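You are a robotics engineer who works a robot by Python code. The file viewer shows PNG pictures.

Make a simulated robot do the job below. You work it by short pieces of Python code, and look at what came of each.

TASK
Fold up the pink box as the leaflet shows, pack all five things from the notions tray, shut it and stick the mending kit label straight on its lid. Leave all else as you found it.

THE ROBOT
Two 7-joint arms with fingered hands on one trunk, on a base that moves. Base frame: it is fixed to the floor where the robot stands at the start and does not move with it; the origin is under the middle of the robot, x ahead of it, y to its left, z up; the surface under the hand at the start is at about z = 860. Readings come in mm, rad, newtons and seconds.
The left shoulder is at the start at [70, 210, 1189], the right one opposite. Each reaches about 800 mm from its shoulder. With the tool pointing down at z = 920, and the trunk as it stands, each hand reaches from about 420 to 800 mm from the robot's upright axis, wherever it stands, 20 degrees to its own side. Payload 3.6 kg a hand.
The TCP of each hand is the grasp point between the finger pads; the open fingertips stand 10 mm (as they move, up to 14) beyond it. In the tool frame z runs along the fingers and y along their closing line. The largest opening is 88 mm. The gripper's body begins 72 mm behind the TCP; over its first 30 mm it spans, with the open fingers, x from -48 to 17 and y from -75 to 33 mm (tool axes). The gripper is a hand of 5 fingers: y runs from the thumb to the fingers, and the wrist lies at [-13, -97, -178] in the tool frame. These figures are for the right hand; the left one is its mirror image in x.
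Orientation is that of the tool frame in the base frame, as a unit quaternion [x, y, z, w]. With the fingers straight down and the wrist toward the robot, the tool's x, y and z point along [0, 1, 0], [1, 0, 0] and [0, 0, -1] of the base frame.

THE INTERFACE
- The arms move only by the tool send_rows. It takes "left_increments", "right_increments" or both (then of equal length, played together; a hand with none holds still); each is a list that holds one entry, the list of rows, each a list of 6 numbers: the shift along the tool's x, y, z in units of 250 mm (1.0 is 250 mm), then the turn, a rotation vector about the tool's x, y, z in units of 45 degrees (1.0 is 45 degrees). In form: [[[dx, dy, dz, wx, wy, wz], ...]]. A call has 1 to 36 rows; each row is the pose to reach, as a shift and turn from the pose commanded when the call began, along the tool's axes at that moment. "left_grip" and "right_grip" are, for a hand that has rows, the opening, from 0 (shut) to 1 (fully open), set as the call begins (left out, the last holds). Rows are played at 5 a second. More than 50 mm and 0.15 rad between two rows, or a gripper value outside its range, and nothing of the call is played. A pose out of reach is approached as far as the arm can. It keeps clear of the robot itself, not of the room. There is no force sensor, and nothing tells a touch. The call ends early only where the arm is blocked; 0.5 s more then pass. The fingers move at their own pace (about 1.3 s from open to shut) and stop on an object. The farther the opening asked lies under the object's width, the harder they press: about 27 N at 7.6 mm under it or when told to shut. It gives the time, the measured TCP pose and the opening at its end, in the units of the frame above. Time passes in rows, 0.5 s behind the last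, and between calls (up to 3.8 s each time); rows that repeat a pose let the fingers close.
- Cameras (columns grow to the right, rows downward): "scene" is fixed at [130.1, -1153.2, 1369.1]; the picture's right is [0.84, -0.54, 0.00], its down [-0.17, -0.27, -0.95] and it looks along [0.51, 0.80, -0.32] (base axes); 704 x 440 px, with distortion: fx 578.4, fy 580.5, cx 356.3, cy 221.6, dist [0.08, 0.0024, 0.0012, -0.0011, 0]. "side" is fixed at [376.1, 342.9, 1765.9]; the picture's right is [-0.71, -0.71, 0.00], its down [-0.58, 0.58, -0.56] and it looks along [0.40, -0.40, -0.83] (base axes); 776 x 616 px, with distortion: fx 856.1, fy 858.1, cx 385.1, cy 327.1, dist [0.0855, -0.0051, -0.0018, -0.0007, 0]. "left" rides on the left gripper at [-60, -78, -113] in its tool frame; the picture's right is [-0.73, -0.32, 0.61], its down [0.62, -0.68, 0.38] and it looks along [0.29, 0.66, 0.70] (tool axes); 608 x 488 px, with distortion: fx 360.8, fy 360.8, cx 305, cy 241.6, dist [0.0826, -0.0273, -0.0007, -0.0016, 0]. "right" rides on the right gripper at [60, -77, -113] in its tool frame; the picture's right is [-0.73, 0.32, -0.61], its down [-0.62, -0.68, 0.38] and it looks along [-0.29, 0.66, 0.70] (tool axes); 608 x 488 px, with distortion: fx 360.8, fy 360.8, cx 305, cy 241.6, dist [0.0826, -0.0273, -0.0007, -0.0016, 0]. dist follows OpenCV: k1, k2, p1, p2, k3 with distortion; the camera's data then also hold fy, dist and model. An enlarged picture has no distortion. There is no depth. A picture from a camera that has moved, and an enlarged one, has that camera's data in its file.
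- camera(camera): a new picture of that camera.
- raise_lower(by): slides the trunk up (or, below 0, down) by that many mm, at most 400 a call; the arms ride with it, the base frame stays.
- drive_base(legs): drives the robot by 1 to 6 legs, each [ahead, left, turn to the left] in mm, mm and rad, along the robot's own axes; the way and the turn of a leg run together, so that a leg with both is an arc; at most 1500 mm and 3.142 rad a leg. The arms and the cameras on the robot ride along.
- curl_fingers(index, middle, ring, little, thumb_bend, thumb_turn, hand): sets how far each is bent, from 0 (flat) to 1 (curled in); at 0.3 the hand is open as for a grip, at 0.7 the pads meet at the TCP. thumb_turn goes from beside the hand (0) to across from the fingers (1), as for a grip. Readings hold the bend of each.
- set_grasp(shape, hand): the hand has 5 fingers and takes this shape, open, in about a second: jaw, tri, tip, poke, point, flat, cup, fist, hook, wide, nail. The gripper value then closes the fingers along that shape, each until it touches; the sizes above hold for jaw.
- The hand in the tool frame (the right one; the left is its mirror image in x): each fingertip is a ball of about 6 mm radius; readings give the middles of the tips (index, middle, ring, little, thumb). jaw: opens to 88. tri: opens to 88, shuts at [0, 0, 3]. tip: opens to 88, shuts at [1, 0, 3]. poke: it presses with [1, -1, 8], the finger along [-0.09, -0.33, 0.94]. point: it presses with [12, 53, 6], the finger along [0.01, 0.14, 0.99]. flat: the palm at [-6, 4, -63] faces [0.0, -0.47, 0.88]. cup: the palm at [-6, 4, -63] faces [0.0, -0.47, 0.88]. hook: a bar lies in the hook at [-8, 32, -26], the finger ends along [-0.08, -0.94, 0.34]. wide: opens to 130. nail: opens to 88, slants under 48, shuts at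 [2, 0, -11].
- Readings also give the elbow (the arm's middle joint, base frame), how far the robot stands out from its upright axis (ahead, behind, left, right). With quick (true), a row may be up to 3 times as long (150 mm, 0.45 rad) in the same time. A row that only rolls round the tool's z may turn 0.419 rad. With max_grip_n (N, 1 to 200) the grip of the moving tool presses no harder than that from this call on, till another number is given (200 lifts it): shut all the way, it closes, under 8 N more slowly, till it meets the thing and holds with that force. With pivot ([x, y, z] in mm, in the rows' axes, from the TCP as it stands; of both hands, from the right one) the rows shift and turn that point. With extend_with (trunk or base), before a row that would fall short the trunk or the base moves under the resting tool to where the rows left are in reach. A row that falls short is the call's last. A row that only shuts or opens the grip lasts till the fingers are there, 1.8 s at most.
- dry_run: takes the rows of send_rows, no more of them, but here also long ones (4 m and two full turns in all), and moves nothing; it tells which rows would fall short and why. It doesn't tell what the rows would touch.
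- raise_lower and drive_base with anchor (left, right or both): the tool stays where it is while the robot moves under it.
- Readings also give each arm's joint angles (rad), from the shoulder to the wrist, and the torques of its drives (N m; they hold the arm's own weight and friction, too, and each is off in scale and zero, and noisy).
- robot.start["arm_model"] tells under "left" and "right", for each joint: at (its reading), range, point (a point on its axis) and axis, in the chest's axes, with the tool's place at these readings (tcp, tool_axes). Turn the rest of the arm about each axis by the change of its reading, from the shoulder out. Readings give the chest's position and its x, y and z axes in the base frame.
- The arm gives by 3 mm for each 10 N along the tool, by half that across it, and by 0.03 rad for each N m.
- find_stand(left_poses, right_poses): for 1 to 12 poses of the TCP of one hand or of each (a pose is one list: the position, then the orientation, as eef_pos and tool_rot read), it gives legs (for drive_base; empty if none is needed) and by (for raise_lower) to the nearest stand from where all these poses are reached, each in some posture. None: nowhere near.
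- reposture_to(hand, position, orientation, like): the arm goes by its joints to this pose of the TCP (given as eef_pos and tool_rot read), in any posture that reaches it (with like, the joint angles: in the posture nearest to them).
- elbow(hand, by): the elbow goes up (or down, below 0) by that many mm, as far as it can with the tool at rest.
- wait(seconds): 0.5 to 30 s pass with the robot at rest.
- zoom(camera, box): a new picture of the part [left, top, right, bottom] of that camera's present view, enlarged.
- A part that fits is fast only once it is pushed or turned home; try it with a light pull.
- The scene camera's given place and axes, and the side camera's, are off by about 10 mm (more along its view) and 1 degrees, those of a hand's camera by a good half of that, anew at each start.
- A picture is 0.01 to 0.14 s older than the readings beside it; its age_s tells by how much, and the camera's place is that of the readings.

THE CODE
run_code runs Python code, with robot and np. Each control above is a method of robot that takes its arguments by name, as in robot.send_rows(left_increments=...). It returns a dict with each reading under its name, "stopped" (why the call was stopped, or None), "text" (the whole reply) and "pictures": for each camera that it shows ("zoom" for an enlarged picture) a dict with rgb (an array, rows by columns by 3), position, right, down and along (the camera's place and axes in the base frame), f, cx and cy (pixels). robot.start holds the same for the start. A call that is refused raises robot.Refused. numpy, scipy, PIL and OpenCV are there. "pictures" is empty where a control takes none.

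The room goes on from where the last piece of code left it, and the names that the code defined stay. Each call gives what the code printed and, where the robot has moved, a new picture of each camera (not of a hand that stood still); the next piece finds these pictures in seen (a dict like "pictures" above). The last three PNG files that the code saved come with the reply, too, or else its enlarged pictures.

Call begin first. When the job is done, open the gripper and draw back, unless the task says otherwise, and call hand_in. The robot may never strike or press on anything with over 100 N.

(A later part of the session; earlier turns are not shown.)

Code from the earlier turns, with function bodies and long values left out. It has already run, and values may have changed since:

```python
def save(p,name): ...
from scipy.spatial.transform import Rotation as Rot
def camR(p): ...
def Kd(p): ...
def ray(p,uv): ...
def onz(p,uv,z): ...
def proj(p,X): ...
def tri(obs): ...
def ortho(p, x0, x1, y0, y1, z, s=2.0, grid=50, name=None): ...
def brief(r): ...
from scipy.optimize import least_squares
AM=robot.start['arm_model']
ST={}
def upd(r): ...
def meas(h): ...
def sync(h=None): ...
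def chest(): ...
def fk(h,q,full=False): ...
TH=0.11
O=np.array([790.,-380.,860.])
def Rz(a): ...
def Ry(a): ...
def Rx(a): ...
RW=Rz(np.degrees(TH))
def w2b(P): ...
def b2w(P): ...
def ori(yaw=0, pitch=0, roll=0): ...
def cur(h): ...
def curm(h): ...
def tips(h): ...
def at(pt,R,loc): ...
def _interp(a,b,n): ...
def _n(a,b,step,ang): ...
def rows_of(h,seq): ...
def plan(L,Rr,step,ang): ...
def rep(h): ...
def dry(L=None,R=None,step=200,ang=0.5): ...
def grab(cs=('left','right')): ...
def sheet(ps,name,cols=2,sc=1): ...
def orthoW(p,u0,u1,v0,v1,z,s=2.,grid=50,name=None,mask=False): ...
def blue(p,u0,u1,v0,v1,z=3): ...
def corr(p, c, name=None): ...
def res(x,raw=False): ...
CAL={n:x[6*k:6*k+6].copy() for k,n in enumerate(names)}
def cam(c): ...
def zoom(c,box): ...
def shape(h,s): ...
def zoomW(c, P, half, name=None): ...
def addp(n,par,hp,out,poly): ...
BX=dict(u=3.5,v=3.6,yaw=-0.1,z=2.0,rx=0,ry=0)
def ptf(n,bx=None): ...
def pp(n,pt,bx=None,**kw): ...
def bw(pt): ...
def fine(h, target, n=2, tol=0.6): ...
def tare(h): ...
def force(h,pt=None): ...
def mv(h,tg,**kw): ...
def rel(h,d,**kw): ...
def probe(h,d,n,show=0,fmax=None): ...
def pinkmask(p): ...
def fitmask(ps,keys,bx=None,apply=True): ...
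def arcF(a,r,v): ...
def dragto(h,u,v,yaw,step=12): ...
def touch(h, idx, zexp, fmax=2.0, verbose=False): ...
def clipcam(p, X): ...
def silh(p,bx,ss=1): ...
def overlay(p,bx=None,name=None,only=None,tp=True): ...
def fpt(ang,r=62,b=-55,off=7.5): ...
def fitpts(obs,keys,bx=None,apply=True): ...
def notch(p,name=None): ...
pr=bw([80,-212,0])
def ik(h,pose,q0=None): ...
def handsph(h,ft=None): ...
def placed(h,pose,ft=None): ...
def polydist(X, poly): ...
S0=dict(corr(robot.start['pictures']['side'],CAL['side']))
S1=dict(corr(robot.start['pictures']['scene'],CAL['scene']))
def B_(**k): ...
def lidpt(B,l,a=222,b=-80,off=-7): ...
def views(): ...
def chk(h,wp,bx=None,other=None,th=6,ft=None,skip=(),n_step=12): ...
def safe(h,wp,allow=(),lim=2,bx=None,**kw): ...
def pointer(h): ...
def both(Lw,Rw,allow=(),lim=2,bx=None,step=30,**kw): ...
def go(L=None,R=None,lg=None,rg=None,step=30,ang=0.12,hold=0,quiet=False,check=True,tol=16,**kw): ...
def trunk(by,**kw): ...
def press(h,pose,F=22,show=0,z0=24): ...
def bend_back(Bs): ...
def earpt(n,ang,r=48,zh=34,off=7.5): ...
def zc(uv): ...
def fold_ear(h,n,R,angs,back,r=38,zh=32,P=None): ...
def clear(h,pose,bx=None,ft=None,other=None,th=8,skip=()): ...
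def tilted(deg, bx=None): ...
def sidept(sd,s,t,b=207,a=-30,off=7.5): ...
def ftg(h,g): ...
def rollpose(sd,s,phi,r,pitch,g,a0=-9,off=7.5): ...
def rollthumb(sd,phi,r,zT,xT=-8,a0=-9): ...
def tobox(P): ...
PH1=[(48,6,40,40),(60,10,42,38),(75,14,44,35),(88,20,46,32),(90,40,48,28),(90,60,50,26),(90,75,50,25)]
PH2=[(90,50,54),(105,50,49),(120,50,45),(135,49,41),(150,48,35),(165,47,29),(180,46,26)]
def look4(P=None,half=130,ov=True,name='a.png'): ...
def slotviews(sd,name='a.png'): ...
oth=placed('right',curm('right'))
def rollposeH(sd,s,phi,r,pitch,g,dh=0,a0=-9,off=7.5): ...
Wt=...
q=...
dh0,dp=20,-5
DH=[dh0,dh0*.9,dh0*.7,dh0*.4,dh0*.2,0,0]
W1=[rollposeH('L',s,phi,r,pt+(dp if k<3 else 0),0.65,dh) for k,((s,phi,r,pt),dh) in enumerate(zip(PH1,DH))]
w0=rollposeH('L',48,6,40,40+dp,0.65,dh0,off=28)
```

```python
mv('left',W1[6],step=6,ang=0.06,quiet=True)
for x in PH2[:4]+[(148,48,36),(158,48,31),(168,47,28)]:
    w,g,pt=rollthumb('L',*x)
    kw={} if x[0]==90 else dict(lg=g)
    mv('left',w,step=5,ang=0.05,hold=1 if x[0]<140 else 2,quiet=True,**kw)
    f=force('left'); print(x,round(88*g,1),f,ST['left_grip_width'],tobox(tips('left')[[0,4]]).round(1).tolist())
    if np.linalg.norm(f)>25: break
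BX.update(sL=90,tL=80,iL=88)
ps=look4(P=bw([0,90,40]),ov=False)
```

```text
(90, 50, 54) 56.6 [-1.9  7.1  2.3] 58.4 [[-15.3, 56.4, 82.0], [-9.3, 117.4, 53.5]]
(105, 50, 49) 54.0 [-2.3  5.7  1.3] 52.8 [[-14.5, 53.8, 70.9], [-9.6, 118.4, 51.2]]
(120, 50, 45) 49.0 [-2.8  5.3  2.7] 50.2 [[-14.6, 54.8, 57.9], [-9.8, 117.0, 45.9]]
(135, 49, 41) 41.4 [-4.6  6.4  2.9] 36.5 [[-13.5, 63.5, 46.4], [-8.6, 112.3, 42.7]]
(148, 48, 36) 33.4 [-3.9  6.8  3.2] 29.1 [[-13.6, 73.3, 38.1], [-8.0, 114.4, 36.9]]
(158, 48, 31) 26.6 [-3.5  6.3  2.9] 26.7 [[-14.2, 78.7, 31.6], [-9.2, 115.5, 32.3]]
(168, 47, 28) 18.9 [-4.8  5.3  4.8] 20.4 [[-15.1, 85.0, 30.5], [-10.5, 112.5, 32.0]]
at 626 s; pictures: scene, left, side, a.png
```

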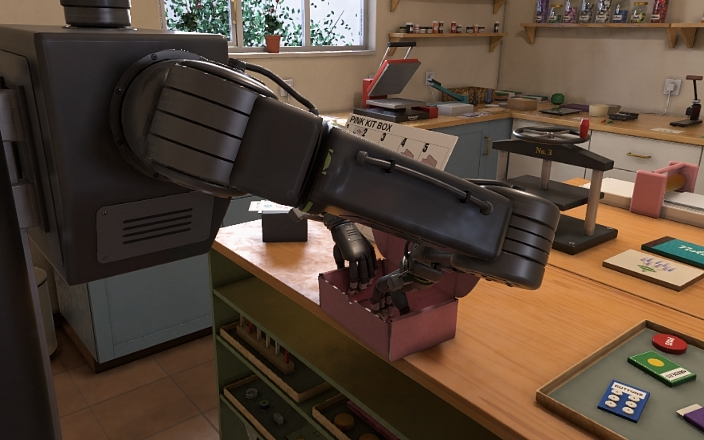

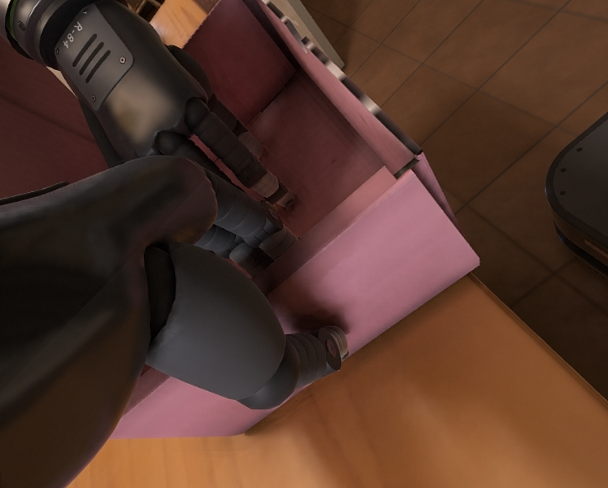

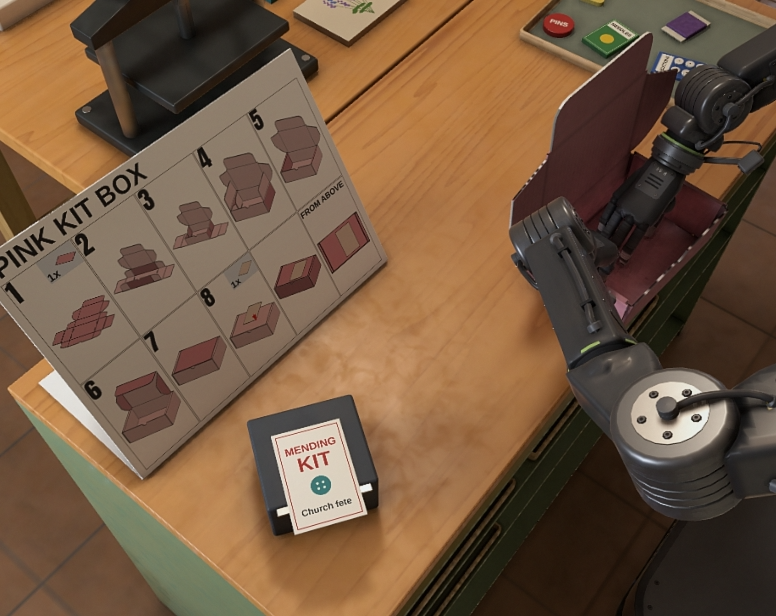

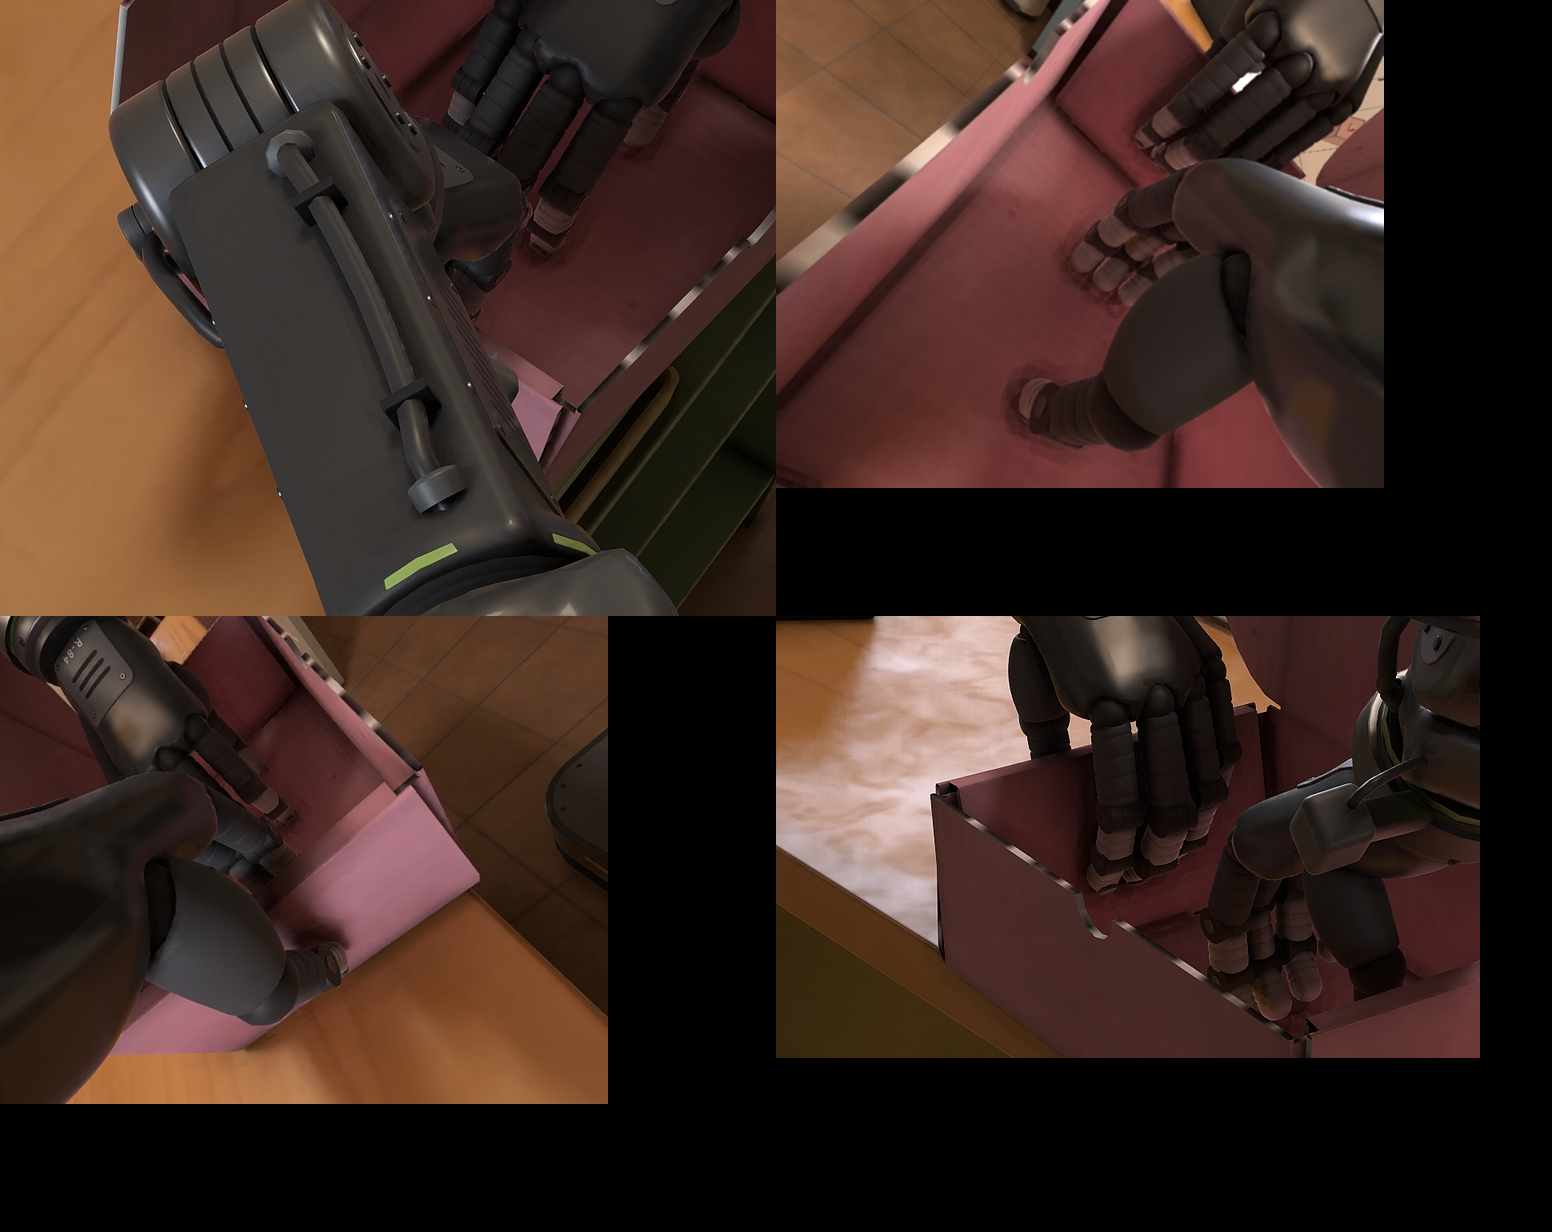

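```python
def slotviewsL():
    return [zoomW('right',bw([-36,102,4]),45),zoomW('scene',bw([30,102,10]),50)]
w,g,pt=rollthumb('L',175,46,26); mv('left',w,step=4,ang=0.05,hold=2,quiet=True,lg=g)
w,g,pt=rollthumb('L',180,46,26); mv('left',w,step=4,ang=0.05,hold=3,quiet=True,lg=0.02)
print(force('left'),ST['left_grip_width'],tobox(tips('left')[[0,1,2,4]]).round(1).tolist())
for k in range(3):
    rel('left',[0,0,-3],hold=1,quiet=True)
print(force('left'),ST['left_grip_width'],tobox(tips('left')[[0,1,2,4]]).round(1).tolist())
a=slotviewsL()
rel('left',[0,0,8],hold=1,quiet=True)
mv('left',cur('left'),lg=0.3,hold=4,quiet=True)
print(force('left'),ST['left_grip_width'],tobox(tips('left')[[0,1,2,4]]).round(1).tolist())
sheet(a+slotviewsL(),'a.png')
```

```text
[-3.5  6.5  3.9] 10.8 [[-13.4, 94.9, 28.4], [-2.0, 93.9, 28.1], [12.2, 93.9, 31.2], [-10.0, 111.1, 29.9]]
[-6.6  8.3 23.1] 10.1 [[-10.2, 95.4, 26.9], [0.0, 96.0, 27.2], [12.7, 94.5, 30.1], [-9.5, 111.6, 28.9]]
[-3.5  5.7  0.3] 27.1 [[-15.2, 85.3, 23.4], [-1.0, 85.9, 23.2], [13.0, 85.3, 26.1], [-9.2, 124.2, 24.9]]
at 633 s; pictures: scene, left, side, a.png
```

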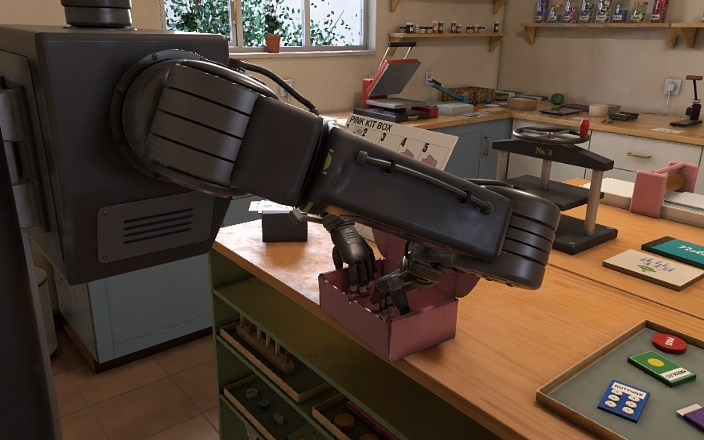

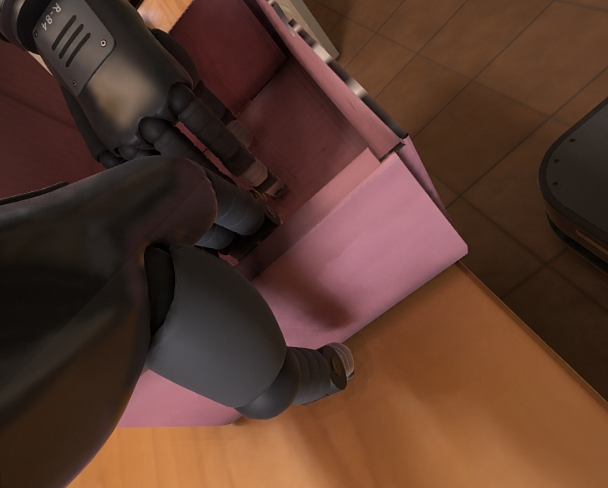

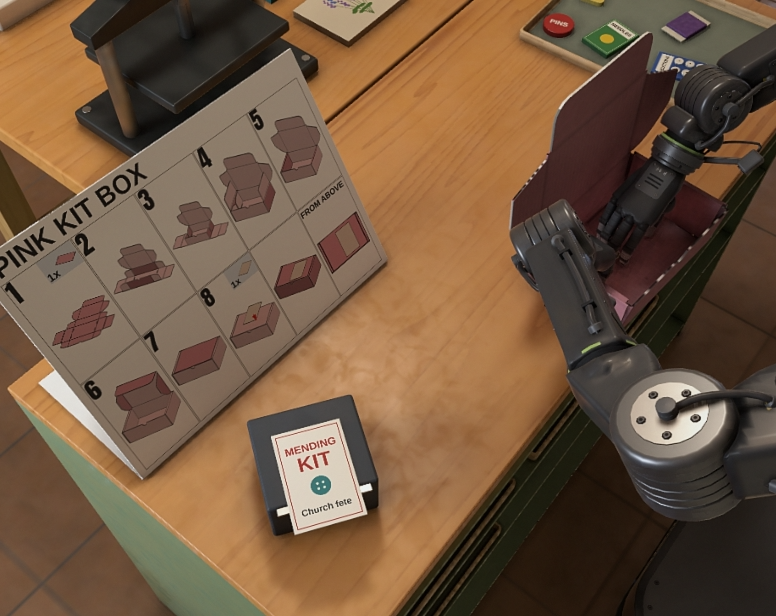

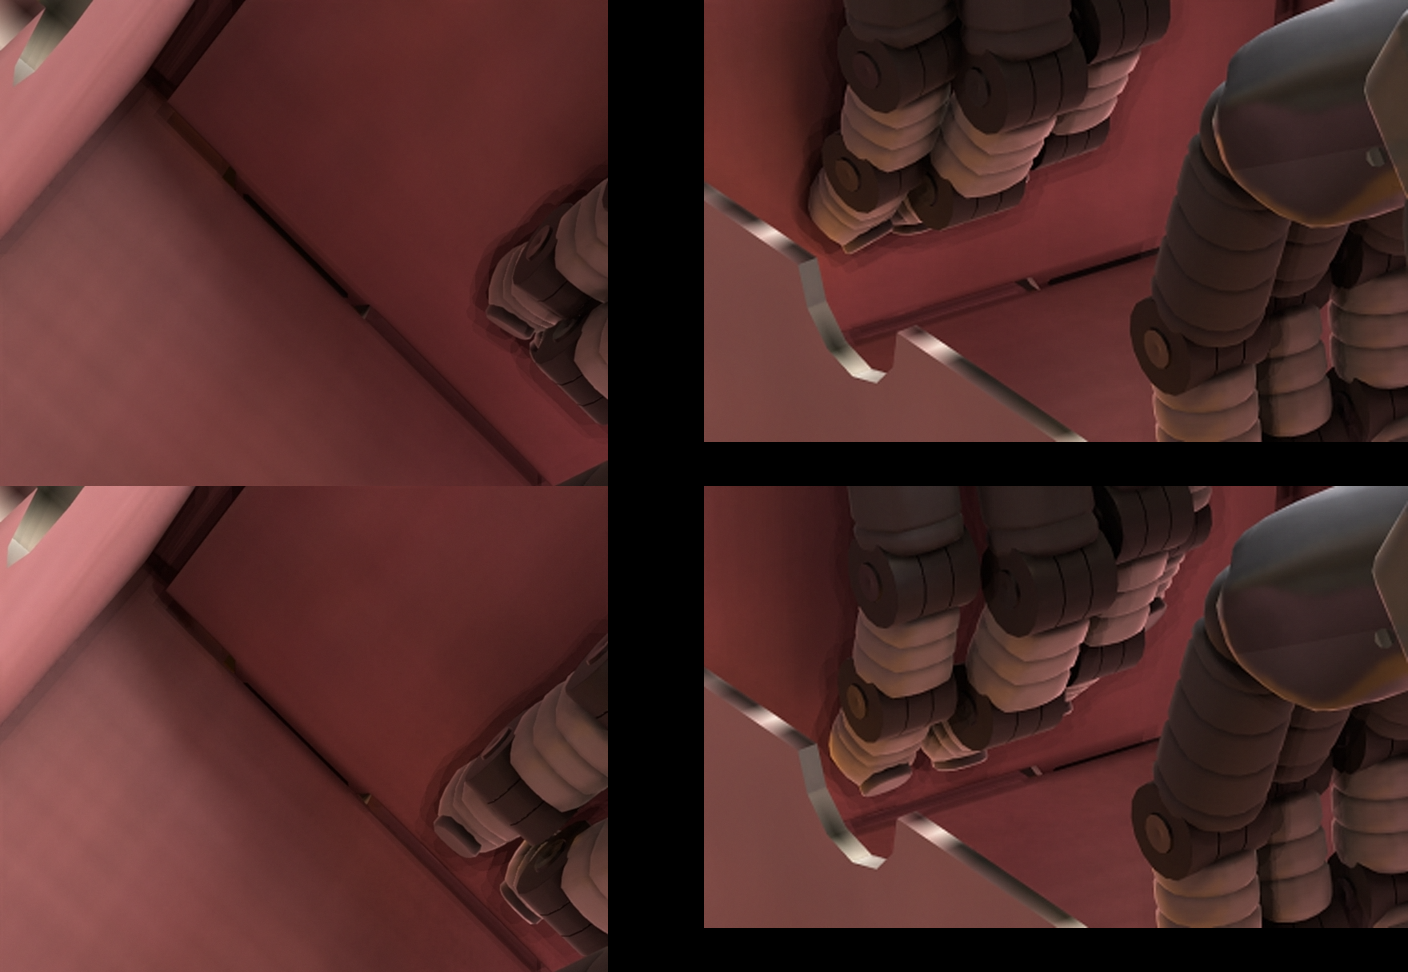

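```python
mv('left',cur('left'),lg=0.45,hold=2,quiet=True)
rel('left',[0,0,85],step=20,quiet=True)
BX.update(sL=89,tL=80,iL=99)
safe('left',[(np.r_[-170,260,150],ori(-60,5))],step=40)
P,R=cur('right'); mv('right',(np.r_[P[:2],28],R),step=8,hold=1)
ps=views(); fitmask(ps,['u','v','yaw','B','lid','dL','dR'])
sheet([overlay(p) for p in ps],'a.png')
print([l for l in LAST['text'].split('\n') if 'stand' in l or 'chest' in l or 'robot' in l])
```

```text
left P [-171.9  260.5  148. ] err [-1.9  0.5 -2. ] rerr [ 0.1 -0.4 -0.2] w 39.3 q [0.94, 1.45, -1.25, 2.01, 1.86, -0.71, -0.75] elb [-466.9  491.9  394.5]
right P [-123.5  -27.2   26.3] err [ 0.2 -0.7 -1.7] rerr [-0.  -0.1 -0.3] w 48.6 q [1.18, 0.51, -1.73, 1.53, -1.53, 0.65, 2.52] elb [-270.5 -355.   312.6]
{'u': -116.3, 'v': 3.5, 'yaw': -4.5, 'B': 84.7, 'lid': 1.0, 'dL': 2.6, 'dR': 11.0} cost 33116 -> 32650
['robot x, y, heading: [202.2, -463.5, 0.111]', 'stands out: [531.0, 267.0, 578.0, 403.0]', 'chest position: [201.5, -463.7, 1283.9]', 'chest axes: [[0.9943, 0.1068, -0.0013], [-0.1068, 0.9943, -0.0005], [0.0012, 0.0006, 1.0]]']
at 638 s; pictures: scene, right, left, side, a.png
```

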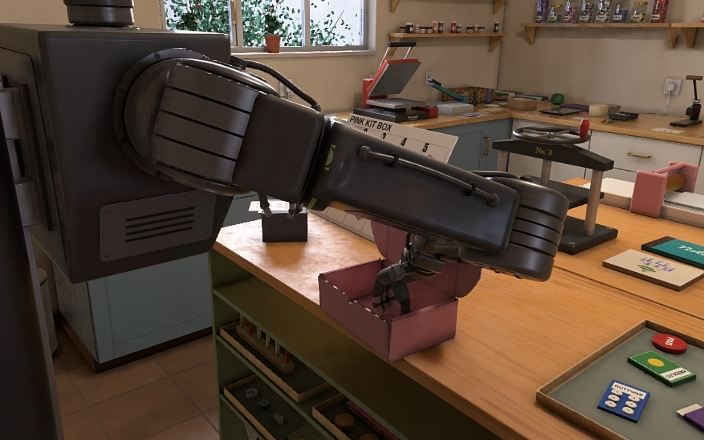

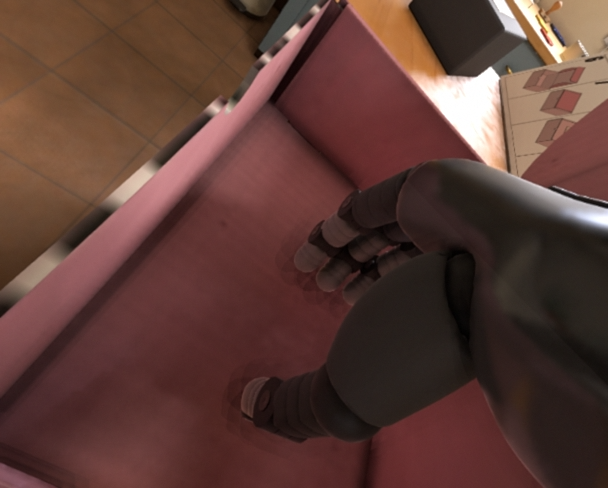

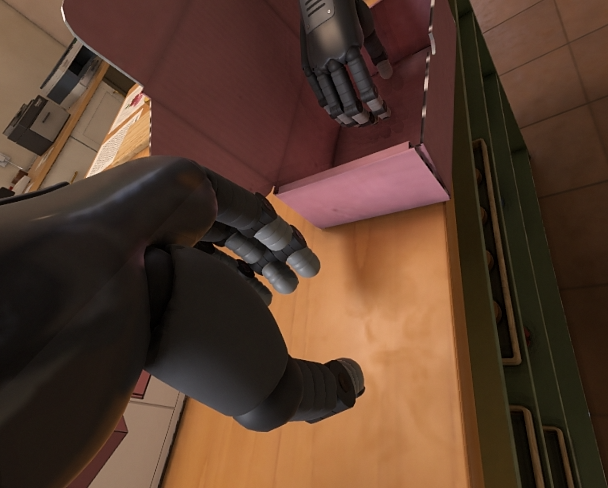

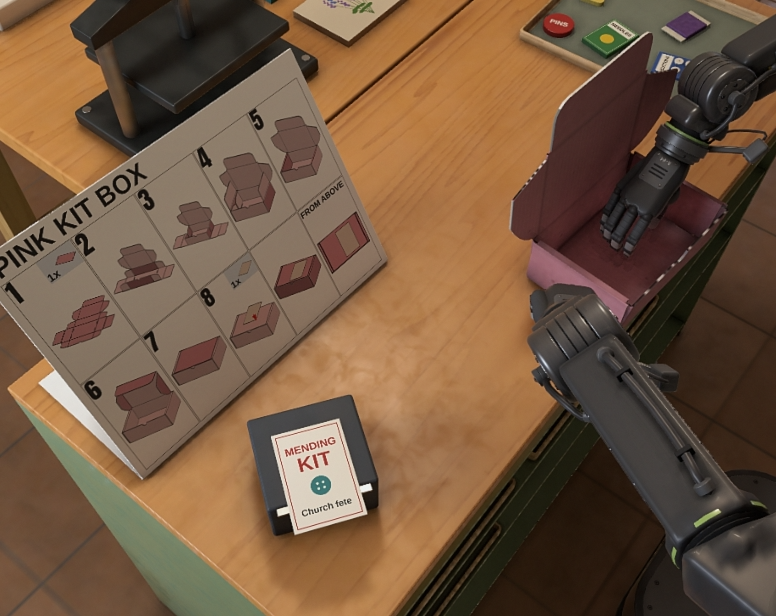

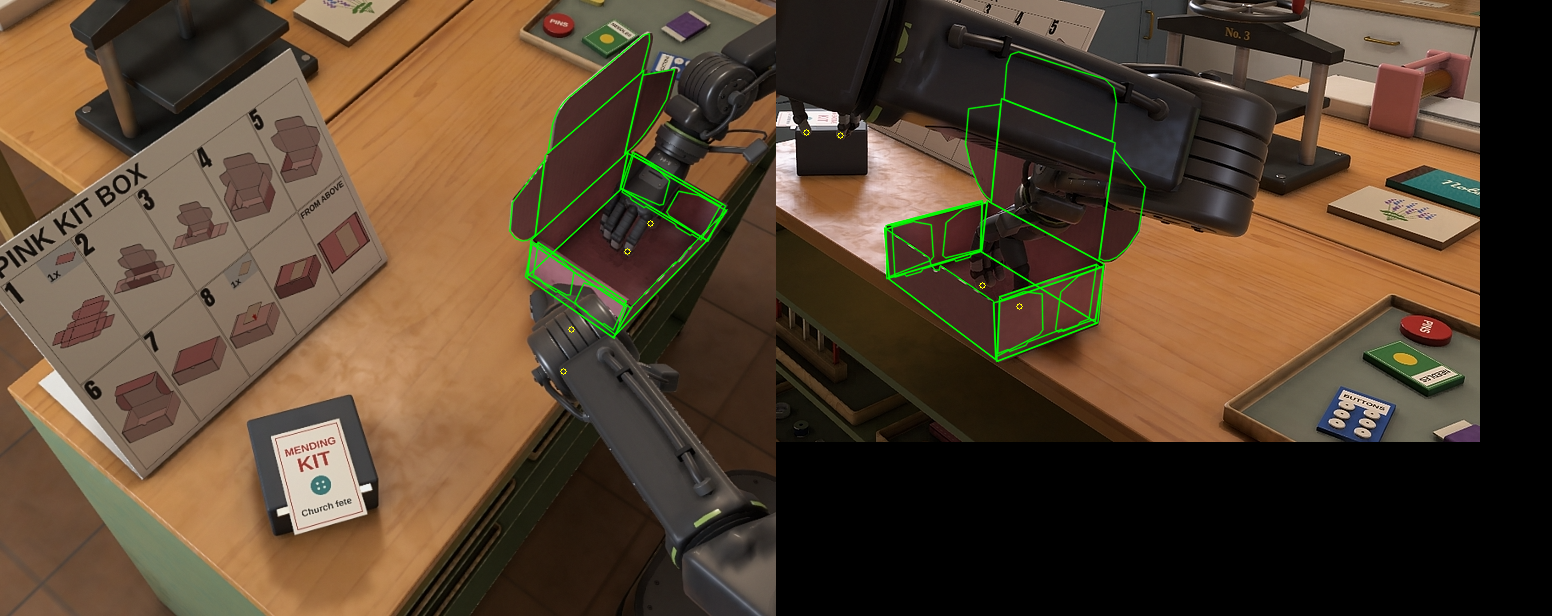

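```python
BX.update(v=1.8)
P,R=cur('right')
safe('right',[(np.r_[P[:2],115],R),(np.r_[-130,-150,130],ori(70,0)),(np.r_[-90,-330,130],ori(10,0))],step=40,rg=1.0)
pr=cam('right'); s1=zoom('side',[500,0,776,219]); s2=zoom('scene',[500,260,704,440])
a=orthoW(S0,-120,280,-600,-260,8,s=2.2); b=orthoW(S1,-120,280,-600,-260,8,s=2.2); c=orthoW(pr,-120,280,-600,-260,8,s=2.2)
sheet([orthoW(s1,-120,280,-600,-260,8,s=2.2),orthoW(s2,-120,280,-600,-260,8,s=2.2)],'a.png')
sheet([s1,s2],'b.png')
```

```text
right hand would fall short: row 14, 15, 16 (row 14: joint 6, 7 at its end (1 is at the shoulder); short by 19.0 mm and 0.122 rad; another posture of the arm reaches the last pose; with extend_with the robot looks for a place from which the rows are in reach)
Traceback (most recent call last):
  File "code104", line 4, in <module>
    safe('right',[(np.r_[P[:2],115],R),(np.r_[-130,-150,130],ori(70,0)),(np.r_[-90,-330,130],ori(10,0))],step=40,rg=1.0)
    ~~~~^^^^^^^^^^^^^^^^^^^^^^^^^^^^^^^^^^^^^^^^^^^^^^^^^^^^^^^^^^^^^^^^^^^^^^^^^^^^^^^^^^^^^^^^^^^^^^^^^^^^^^^^^^^^^^^^
  File "code46", line 15, in safe
    return mv(h,wp,**kw)
  File "code17", line 11, in mv
    def mv(h,tg,**kw): return go(**{('L' if h=='left' else 'R'):tg},**kw)
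                              ~~^^^^^^^^^^^^^^^^^^^^^^^^^^^^^^^^^^^^^^^^^
  File "code48", line 17, in go
    if 'every row is in reach' not in t: print(t.split('\n')[0]); raise RuntimeError('reach')
                                                                  ^^^^^^^^^^^^^^^^^^^^^^^^^^^
RuntimeError: reach
at 638 s; pictures: scene, side
```

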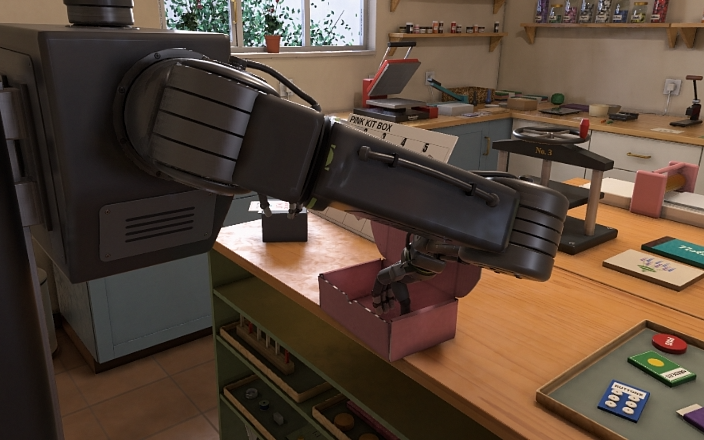

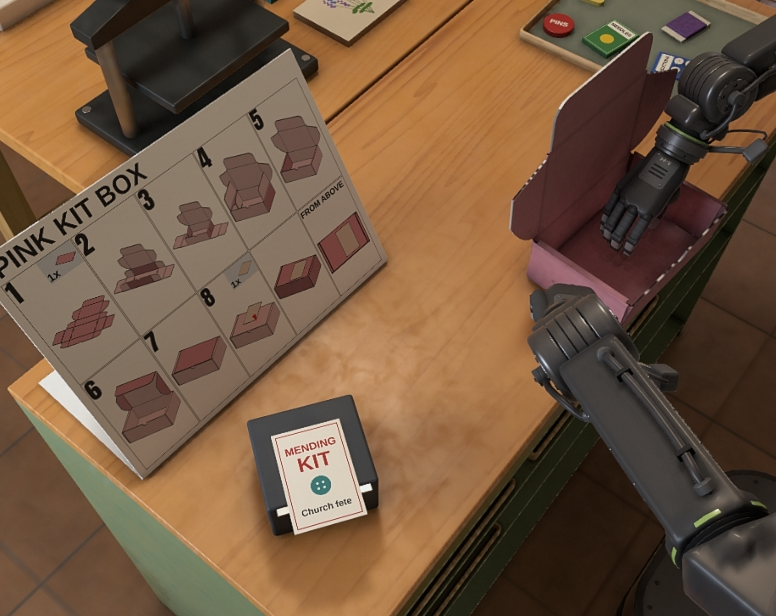

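```python
P,R=cur('right')
safe('right',[(np.r_[P[:2],115],R),(np.r_[-170,-150,140],ori(70,10)),(np.r_[-230,-200,200],ori(55,20))],step=40)
pr=cam('right'); s1=zoom('side',[500,0,776,219]); s2=zoom('scene',[500,300,704,428])
sheet([orthoW(s1,-120,280,-600,-260,8,s=2.2),orthoW(S1,-120,280,-600,-260,8,s=2.2)],'a.png')
sheet([s1,s2],'b.png')
```

```text
right P [-229.9 -200.7  198.6] err [ 0.1 -0.7 -1.4] rerr [0.1 0.2 0.2] w 48.6 q [1.24, 1.57, -1.63, 2.45, -1.76, 0.34, 3.01] elb [-500.1 -538.4  408.6]
at 641 s; pictures: scene, right, side, a.png, b.png
```

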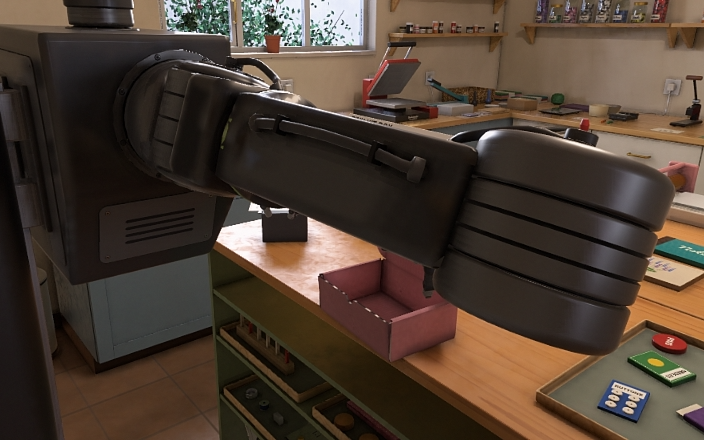

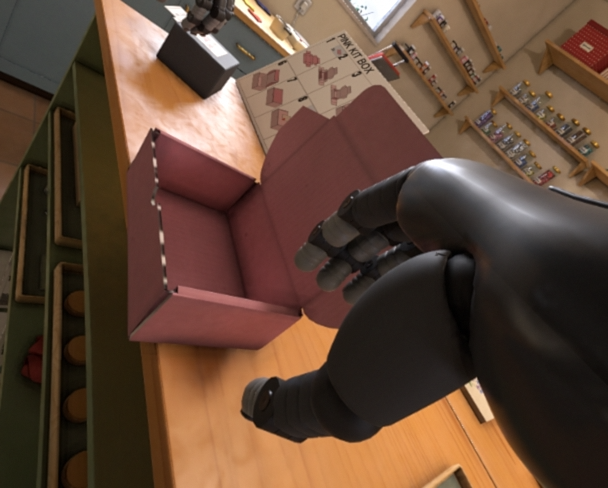

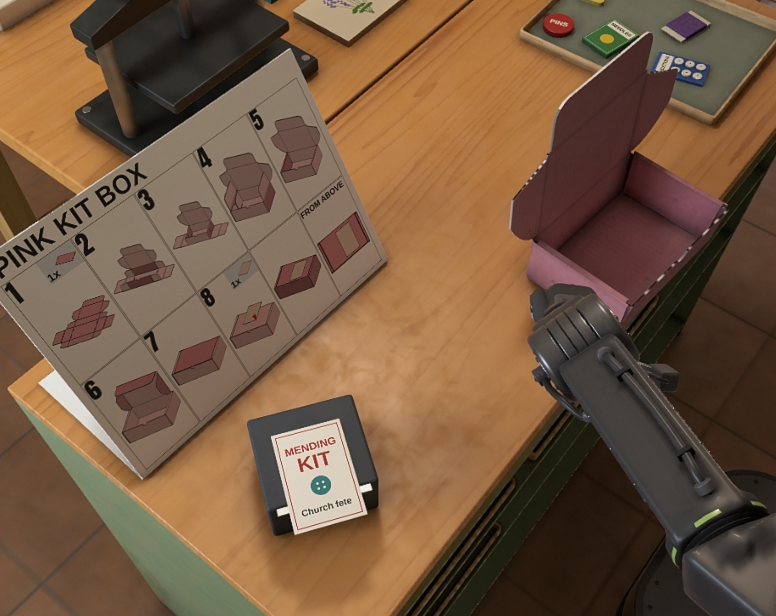

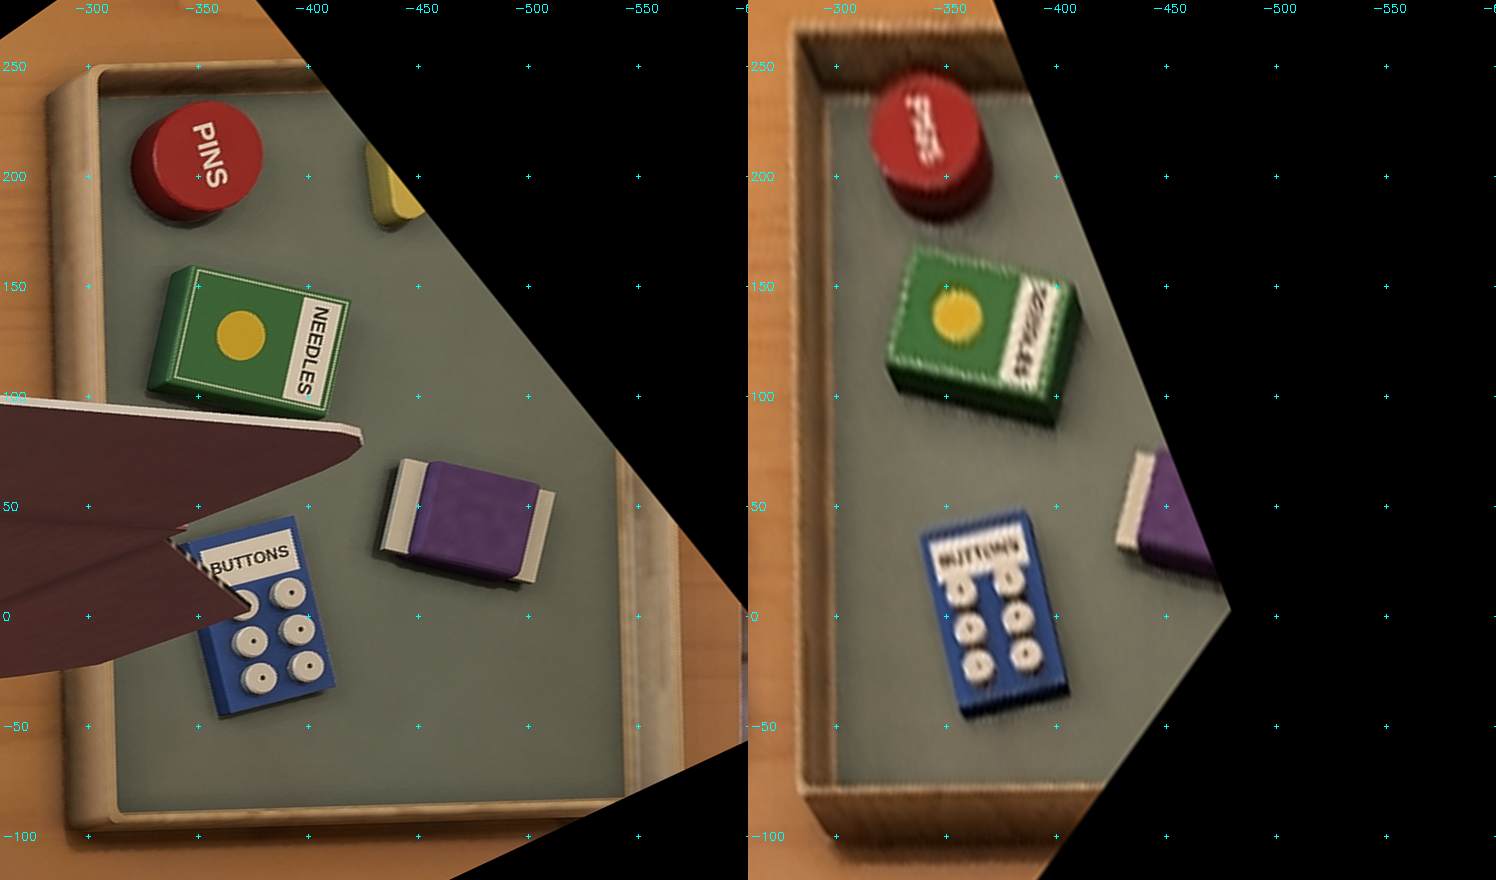

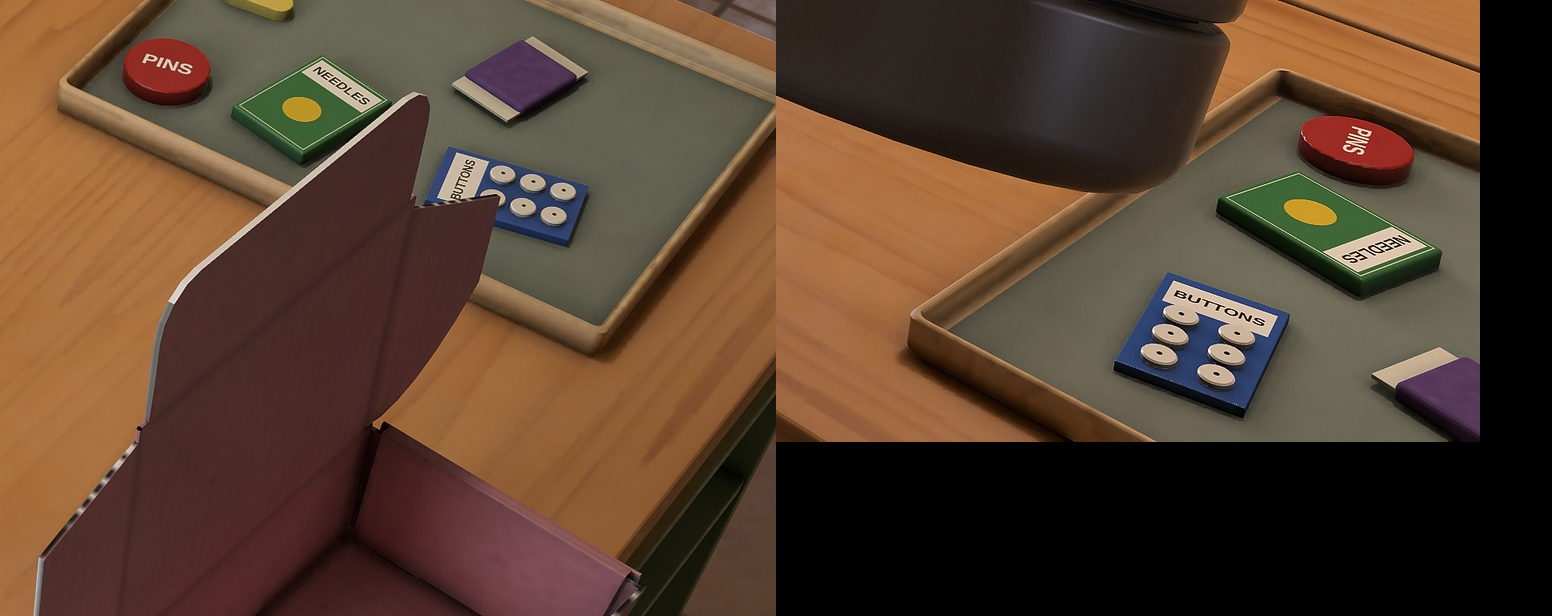

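```python
def T2(a,b):
    X,e=tri([(s1,a),(s2,b)]); return b2w(X),e
for n,a,b in [('nd1',(323,55),(665,250)),('nd2',(232,106),(525,172)),('nd3',(304,153),(441,201)),('bt1',(449,148),(514,305)),('bt2',(589,186),(468,408)),('bt3',(570,238),(338,365)),('pins',(167,65),(580,141)),('th1',(453,83),(664,348)),('th2',(507,122),(595,375)),('traycorner',(603,333),(137,313)),('traycorner2',(62,80),(504,69))]:
    print(n,*T2(a,b))
def bp(pose): return [float(x) for x in w2b(pose[0])]+[float(x) for x in Rot.from_matrix(RW@pose[1]).as_quat()]
G=[(np.r_[207,-345,12],ori(0,0)),(np.r_[125,-372,12],ori(-12,0)),(np.r_[200,-455,12],ori(0,0)),(np.r_[45,-470,12],ori(-12,0)),(np.r_[0,-372,12],ori(100,0))]
for g in G:
    r=robot.find_stand(right_poses=[bp(g)]); print(g[0],r['text'].split('\n')[0])
r=robot.find_stand(right_poses=[bp(g) for g in G]+[bp((np.r_[-100,0,15],ori(85,0)))]); print(r['text'])
print(robot.start['text'][:1500])
```

```text
nd1 [ 141.4 -414.4   12.6] [0.8, 0.8]
nd2 [ 159.  -343.2   11.6] [1.0, 1.0]
nd3 [ 104.  -331.2   12. ] [0.6, 0.6]
bt1 [  45.7 -391.4   10.8] [2.4, 2.4]
bt2 [ -31.9 -412.     8.8] [0.6, 0.6]
bt3 [ -45.  -365.1    8.6] [0.8, 0.8]
pins [ 206.3 -347.7   13.9] [0.6, 0.6]
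th1 [  71.3 -443.7    9. ] [0.6, 0.6]
th2 [  30.7 -433.6    8.2] [0.8, 0.8]
traycorner [ -94.7 -300.    17.7] [1.1, 1.1]
traycorner2 [ 242.6 -292.2   18.3] [0.2, 0.2]
[ 207 -345   12] legs: [[150.0, 0.0, 0.0], [0.0, 0.0, 0.262]]
[ 125 -372   12] legs: [[150.0, -75.0, 0.0]]
[ 200 -455   12] legs: [[150.0, -75.0, 0.0], [0.0, 0.0, 0.262]]
[  45 -470   12] legs: [[75.0, 0.0, 0.0]]
[   0 -372   12] legs: [[150.0, -150.0, 0.0]]
legs: [[150.0, -75.0, 0.0], [0.0, 0.0, 0.262]]
by: -100.0
time_s: 0.0
left_eef_pos: [439.1, 263.6, 1029.1]
left_tool_rot: [0.707, 0.707, -0.001, -0.001]
left_grip_width: 87.9
left_shape: jaw
left_bend: [0.3, 0.3, 0.3, 0.3, 0.3, 0.97]
left_fingertips: [[-5.0, 49.1, 2.6], [8.0, 49.9, 2.9], [22.8, 50.0, 0.7], [35.9, 48.0, -16.5], [-0.5, -50.5, 0.8]]
left_joint angles: [0.981, 1.316, -0.857, 2.372, 1.031, -1.41, 0.993]
left_joint torques: [7.54, 4.1, 5.21, 0.05, -0.45, 0.26, -0.02]
left_elbow: [162.9, 503.1, 1149.3]
right_eef_pos: [549.8, -144.6, 1134.9]
right_tool_rot: [0.707, 0.707, 0.0, -0.001]
right_grip_width: 87.5
right_shape: jaw
right_bend: [0.3, 0.3, 0.3, 0.3, 0.3, 0.97]
right_fingertips: [[4.5, 48.5, 1.9], [-9.3, 50.0, 3.1], [-23.2, 50.0, 0.4], [-36.4, 48.5, -16.2], [-0.6, -49.4, 1.4]]
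right_joint angles: [1.895, 0.768, -1.587, 1.861, 1.278, -1.41, 1.119]
right_joint torques: [12.4, -0.85, 5.5, -1.56, -0.42, 0.16, -0.01]
right_elbow: [299.5, -403.0, 1265.6]
trunk travel left (down, up): [-725.0, 215.0]
robot x, y, heading: [0.3, 1.1, 0.001]
stands out: [614.0, 267.0, 573.0, 465.0]
chest position: [1.6, 0.3, 1190.5]
chest axes: [[1.0, 0.0, -0.0012], [0.0, 1.0, -0.0003], [0.0012, 0.0003, 1.0]]
at 641 s; pictures: scene, side
```

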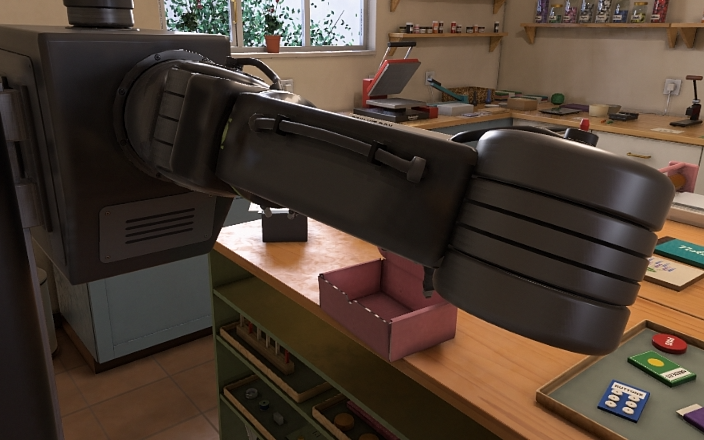

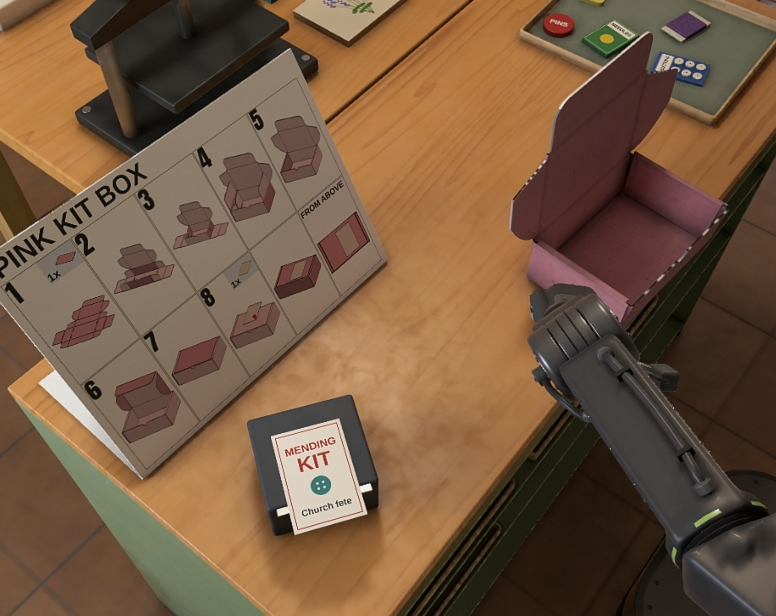

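```python
print(O,TH,RW,CAL)
pl=cam('left'); ps=cam('side')
for z in (-860+200,-860+280):
    print(z,b2w(onz(ps,[(702,497),(735,472),(770,468)],z+O[2])))
sheet([orthoW(ps,-750,-150,-100,500,-860+250,s=1.2),pl],'a.png')
```

```text
[ 790. -380.  860.] 0.11 [[ 1.  -0.1  0. ]
 [ 0.1  1.   0. ]
 [ 0.   0.   1. ]] {'left': array([-4.5, -1.4,  0.7, -0. , -0. , -0. ]), 'right': array([ 0.8, -2.9,  2.1,  0. , -0. , -0. ]), 'side': array([  1. , -10.6,  -8. ,   0. ,   0. ,   0. ]), 'scene': array([-16.6,  -7.5,  -3.3,   0. ,  -0. ,   0. ])}
-660 [[-388.2 -134.1 -660. ]
 [-413.  -221.7 -660. ]
 [-460.9 -272.2 -660. ]]
-580 [[-385.3  -88.8 -580. ]
 [-408.8 -172.  -580. ]
 [-454.2 -219.9 -580. ]]
at 641 s; pictures: a.png
```

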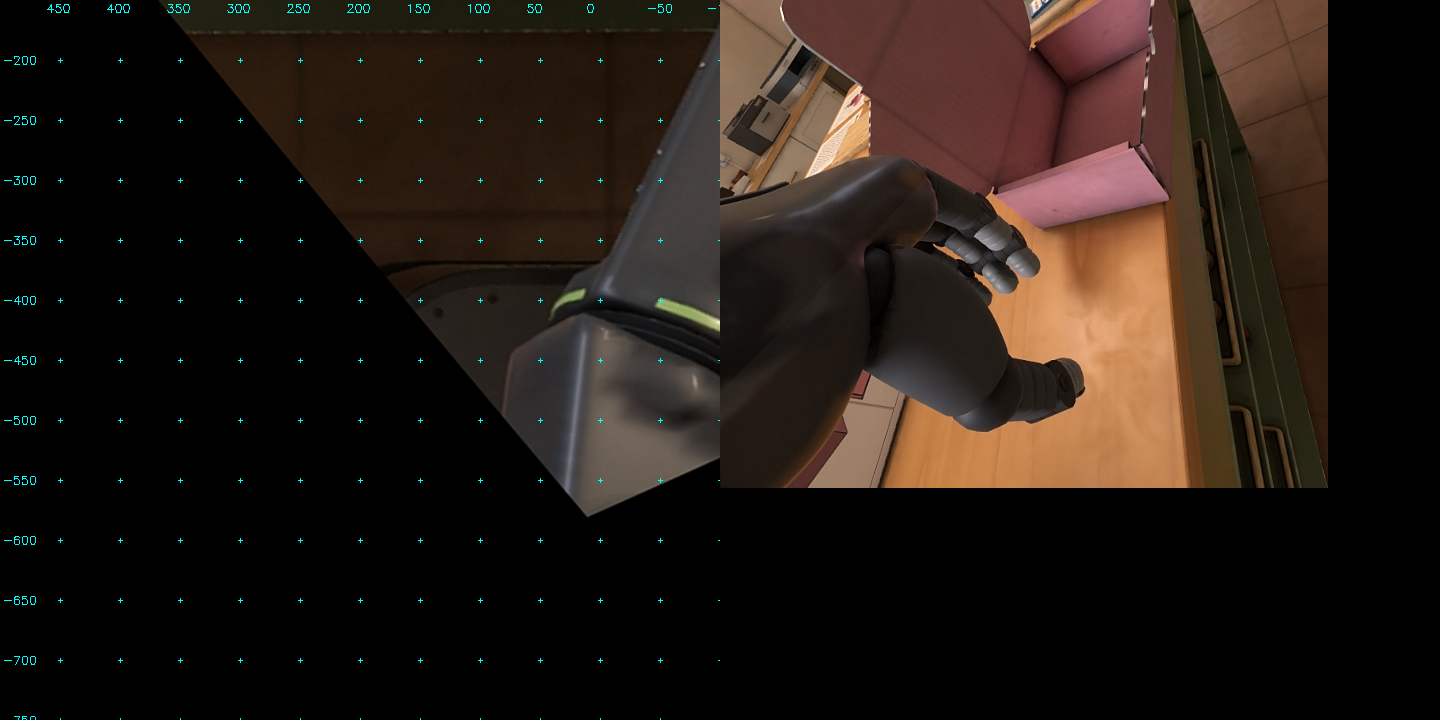

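```python
RG=np.array(AM['right']['range'])
def ikm(h,pose,q0,wm=6):
    # IK with a pull to the middle of the ranges
    rg=np.array(AM[h]['range']); Pt,Rt=w2b(pose[0]),RW@pose[1]; mid=rg.mean(1); half=(rg[:,1]-rg[:,0])/2
    def f(q):
        P,R=fk(h,q); return np.r_[P-Pt,Rot.from_matrix(R@Rt.T).as_rotvec()*200,((q-mid)/half)**3*0.5,(q-q0)*0.1]
    s_=least_squares(f,np.clip(q0,rg[:,0]+1e-3,rg[:,1]-1e-3),bounds=(rg[:,0],rg[:,1]))
    return s_.x,float(np.linalg.norm(s_.fun[:6]))
D=np.array([110,-150,-110.])
G={'pins':([206,-348,12],-70),'pins90':([206,-348,12],85),'needles':([123,-373,12],-14),'chalk':([200,-455,12],0),'thread':([42,-473,12],-14),'buttons':([-8,-380,12],105),'over':([-60,-200,150],50),'boxL':([-45,48,14],85),'boxR':([-45,-48,14],85),'boxL60':([-45,48,14],60),'box0':([-60,0,14],10)}
for n,(p,hd) in G.items():
    out=[]
    for q0 in ([1.3,0.8,-1.5,1.4,1.3,-1.0,0.3],[1.3,0.8,-1.5,1.4,-1.3,0.8,2.5],[1.3,0.8,-1.5,1.4,-1.8,1.0,-2.0]):
        q,e=ikm('right',(np.array(p)-D,ori(hd,0)),np.array(q0)); out.append('%s e%.0f'%(np.round(q,1).tolist(),e))
    print(n,*out)
```

```text
pins [1.4, -0.1, -1.8, 0.2, 1.0, -1.4, 1.7] e1 [1.4, -0.1, -1.6, 0.2, 0.9, -1.4, 1.7] e1 [1.4, -0.1, -1.9, 0.2, -2.0, 1.4, -1.5] e1
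pins90 [1.4, 0.2, -1.8, 0.2, 2.4, -1.2, -1.6] e29 [1.3, 0.2, -1.3, 0.2, -1.2, 1.3, 1.5] e29 [1.4, 0.2, -2.6, 0.1, -2.9, -1.3, -1.8] e44
needles [1.4, 0.7, -1.8, 1.6, 0.8, -1.1, 1.4] e0 [1.5, 0.7, -1.8, 1.6, 0.8, -1.1, 1.4] e0 [1.6, 0.7, -1.9, 1.6, -2.3, 1.0, -1.7] e0
chalk [1.3, 0.7, -1.4, 1.1, 1.1, -0.8, 0.5] e0 [1.7, 0.5, -2.6, 0.9, -0.6, 0.4, 3.0] e31 [1.4, 0.7, -1.8, 1.1, -1.9, 0.7, -2.5] e0
thread [1.3, 1.1, -1.6, 1.9, 0.7, -1.1, 1.3] e0 [1.9, 1.0, -2.6, 1.6, -0.7, 0.1, 3.0] e103 [1.4, 1.1, -1.7, 1.9, -2.4, 1.0, -1.8] e0
buttons [1.4, 0.9, -1.6, 1.5, 2.1, -1.2, -1.4] e0 [1.5, 0.9, -1.8, 1.5, -0.9, 1.1, 1.7] e0 [1.9, 0.8, -2.6, 2.0, -2.4, 0.1, -3.0] e117
over [1.8, 0.7, -1.7, 2.2, 1.3, -1.0, 0.7] e0 [2.5, 0.3, -2.6, 2.1, -0.6, 0.2, 3.0] e29 [1.8, 0.7, -1.8, 2.2, -1.9, 0.9, -2.4] e0
boxL [1.3, -0.1, -1.6, 1.3, 1.4, -0.9, -0.2] e0 [1.5, -0.1, -1.9, 1.3, -1.5, 0.6, 3.0] e0 [1.6, -0.1, -2.0, 1.4, -1.6, 0.5, -3.0] e17
boxR [1.3, 0.2, -1.6, 1.6, 1.4, -0.8, -0.1] e0 [1.2, 0.2, -1.5, 1.6, -1.8, 0.9, 3.0] e0 [1.8, 0.1, -2.2, 1.7, -1.6, 0.3, -3.0] e13
boxL60 [1.3, -0.1, -1.7, 1.4, 1.0, -0.9, 0.6] e0 [2.0, -0.4, -2.5, 1.4, -0.5, 0.0, 3.0] e22 [1.5, -0.1, -1.8, 1.4, -2.1, 0.8, -2.4] e0
box0 [1.7, -0.2, -2.0, 1.6, 0.9, -1.2, 1.9] e0 [1.7, -0.2, -2.0, 1.6, 1.0, -1.2, 1.9] e0 [1.7, -0.2, -2.1, 1.6, -2.2, 1.2, -1.2] e0
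at 641 s; pictures: none, as the robot has not moved
```

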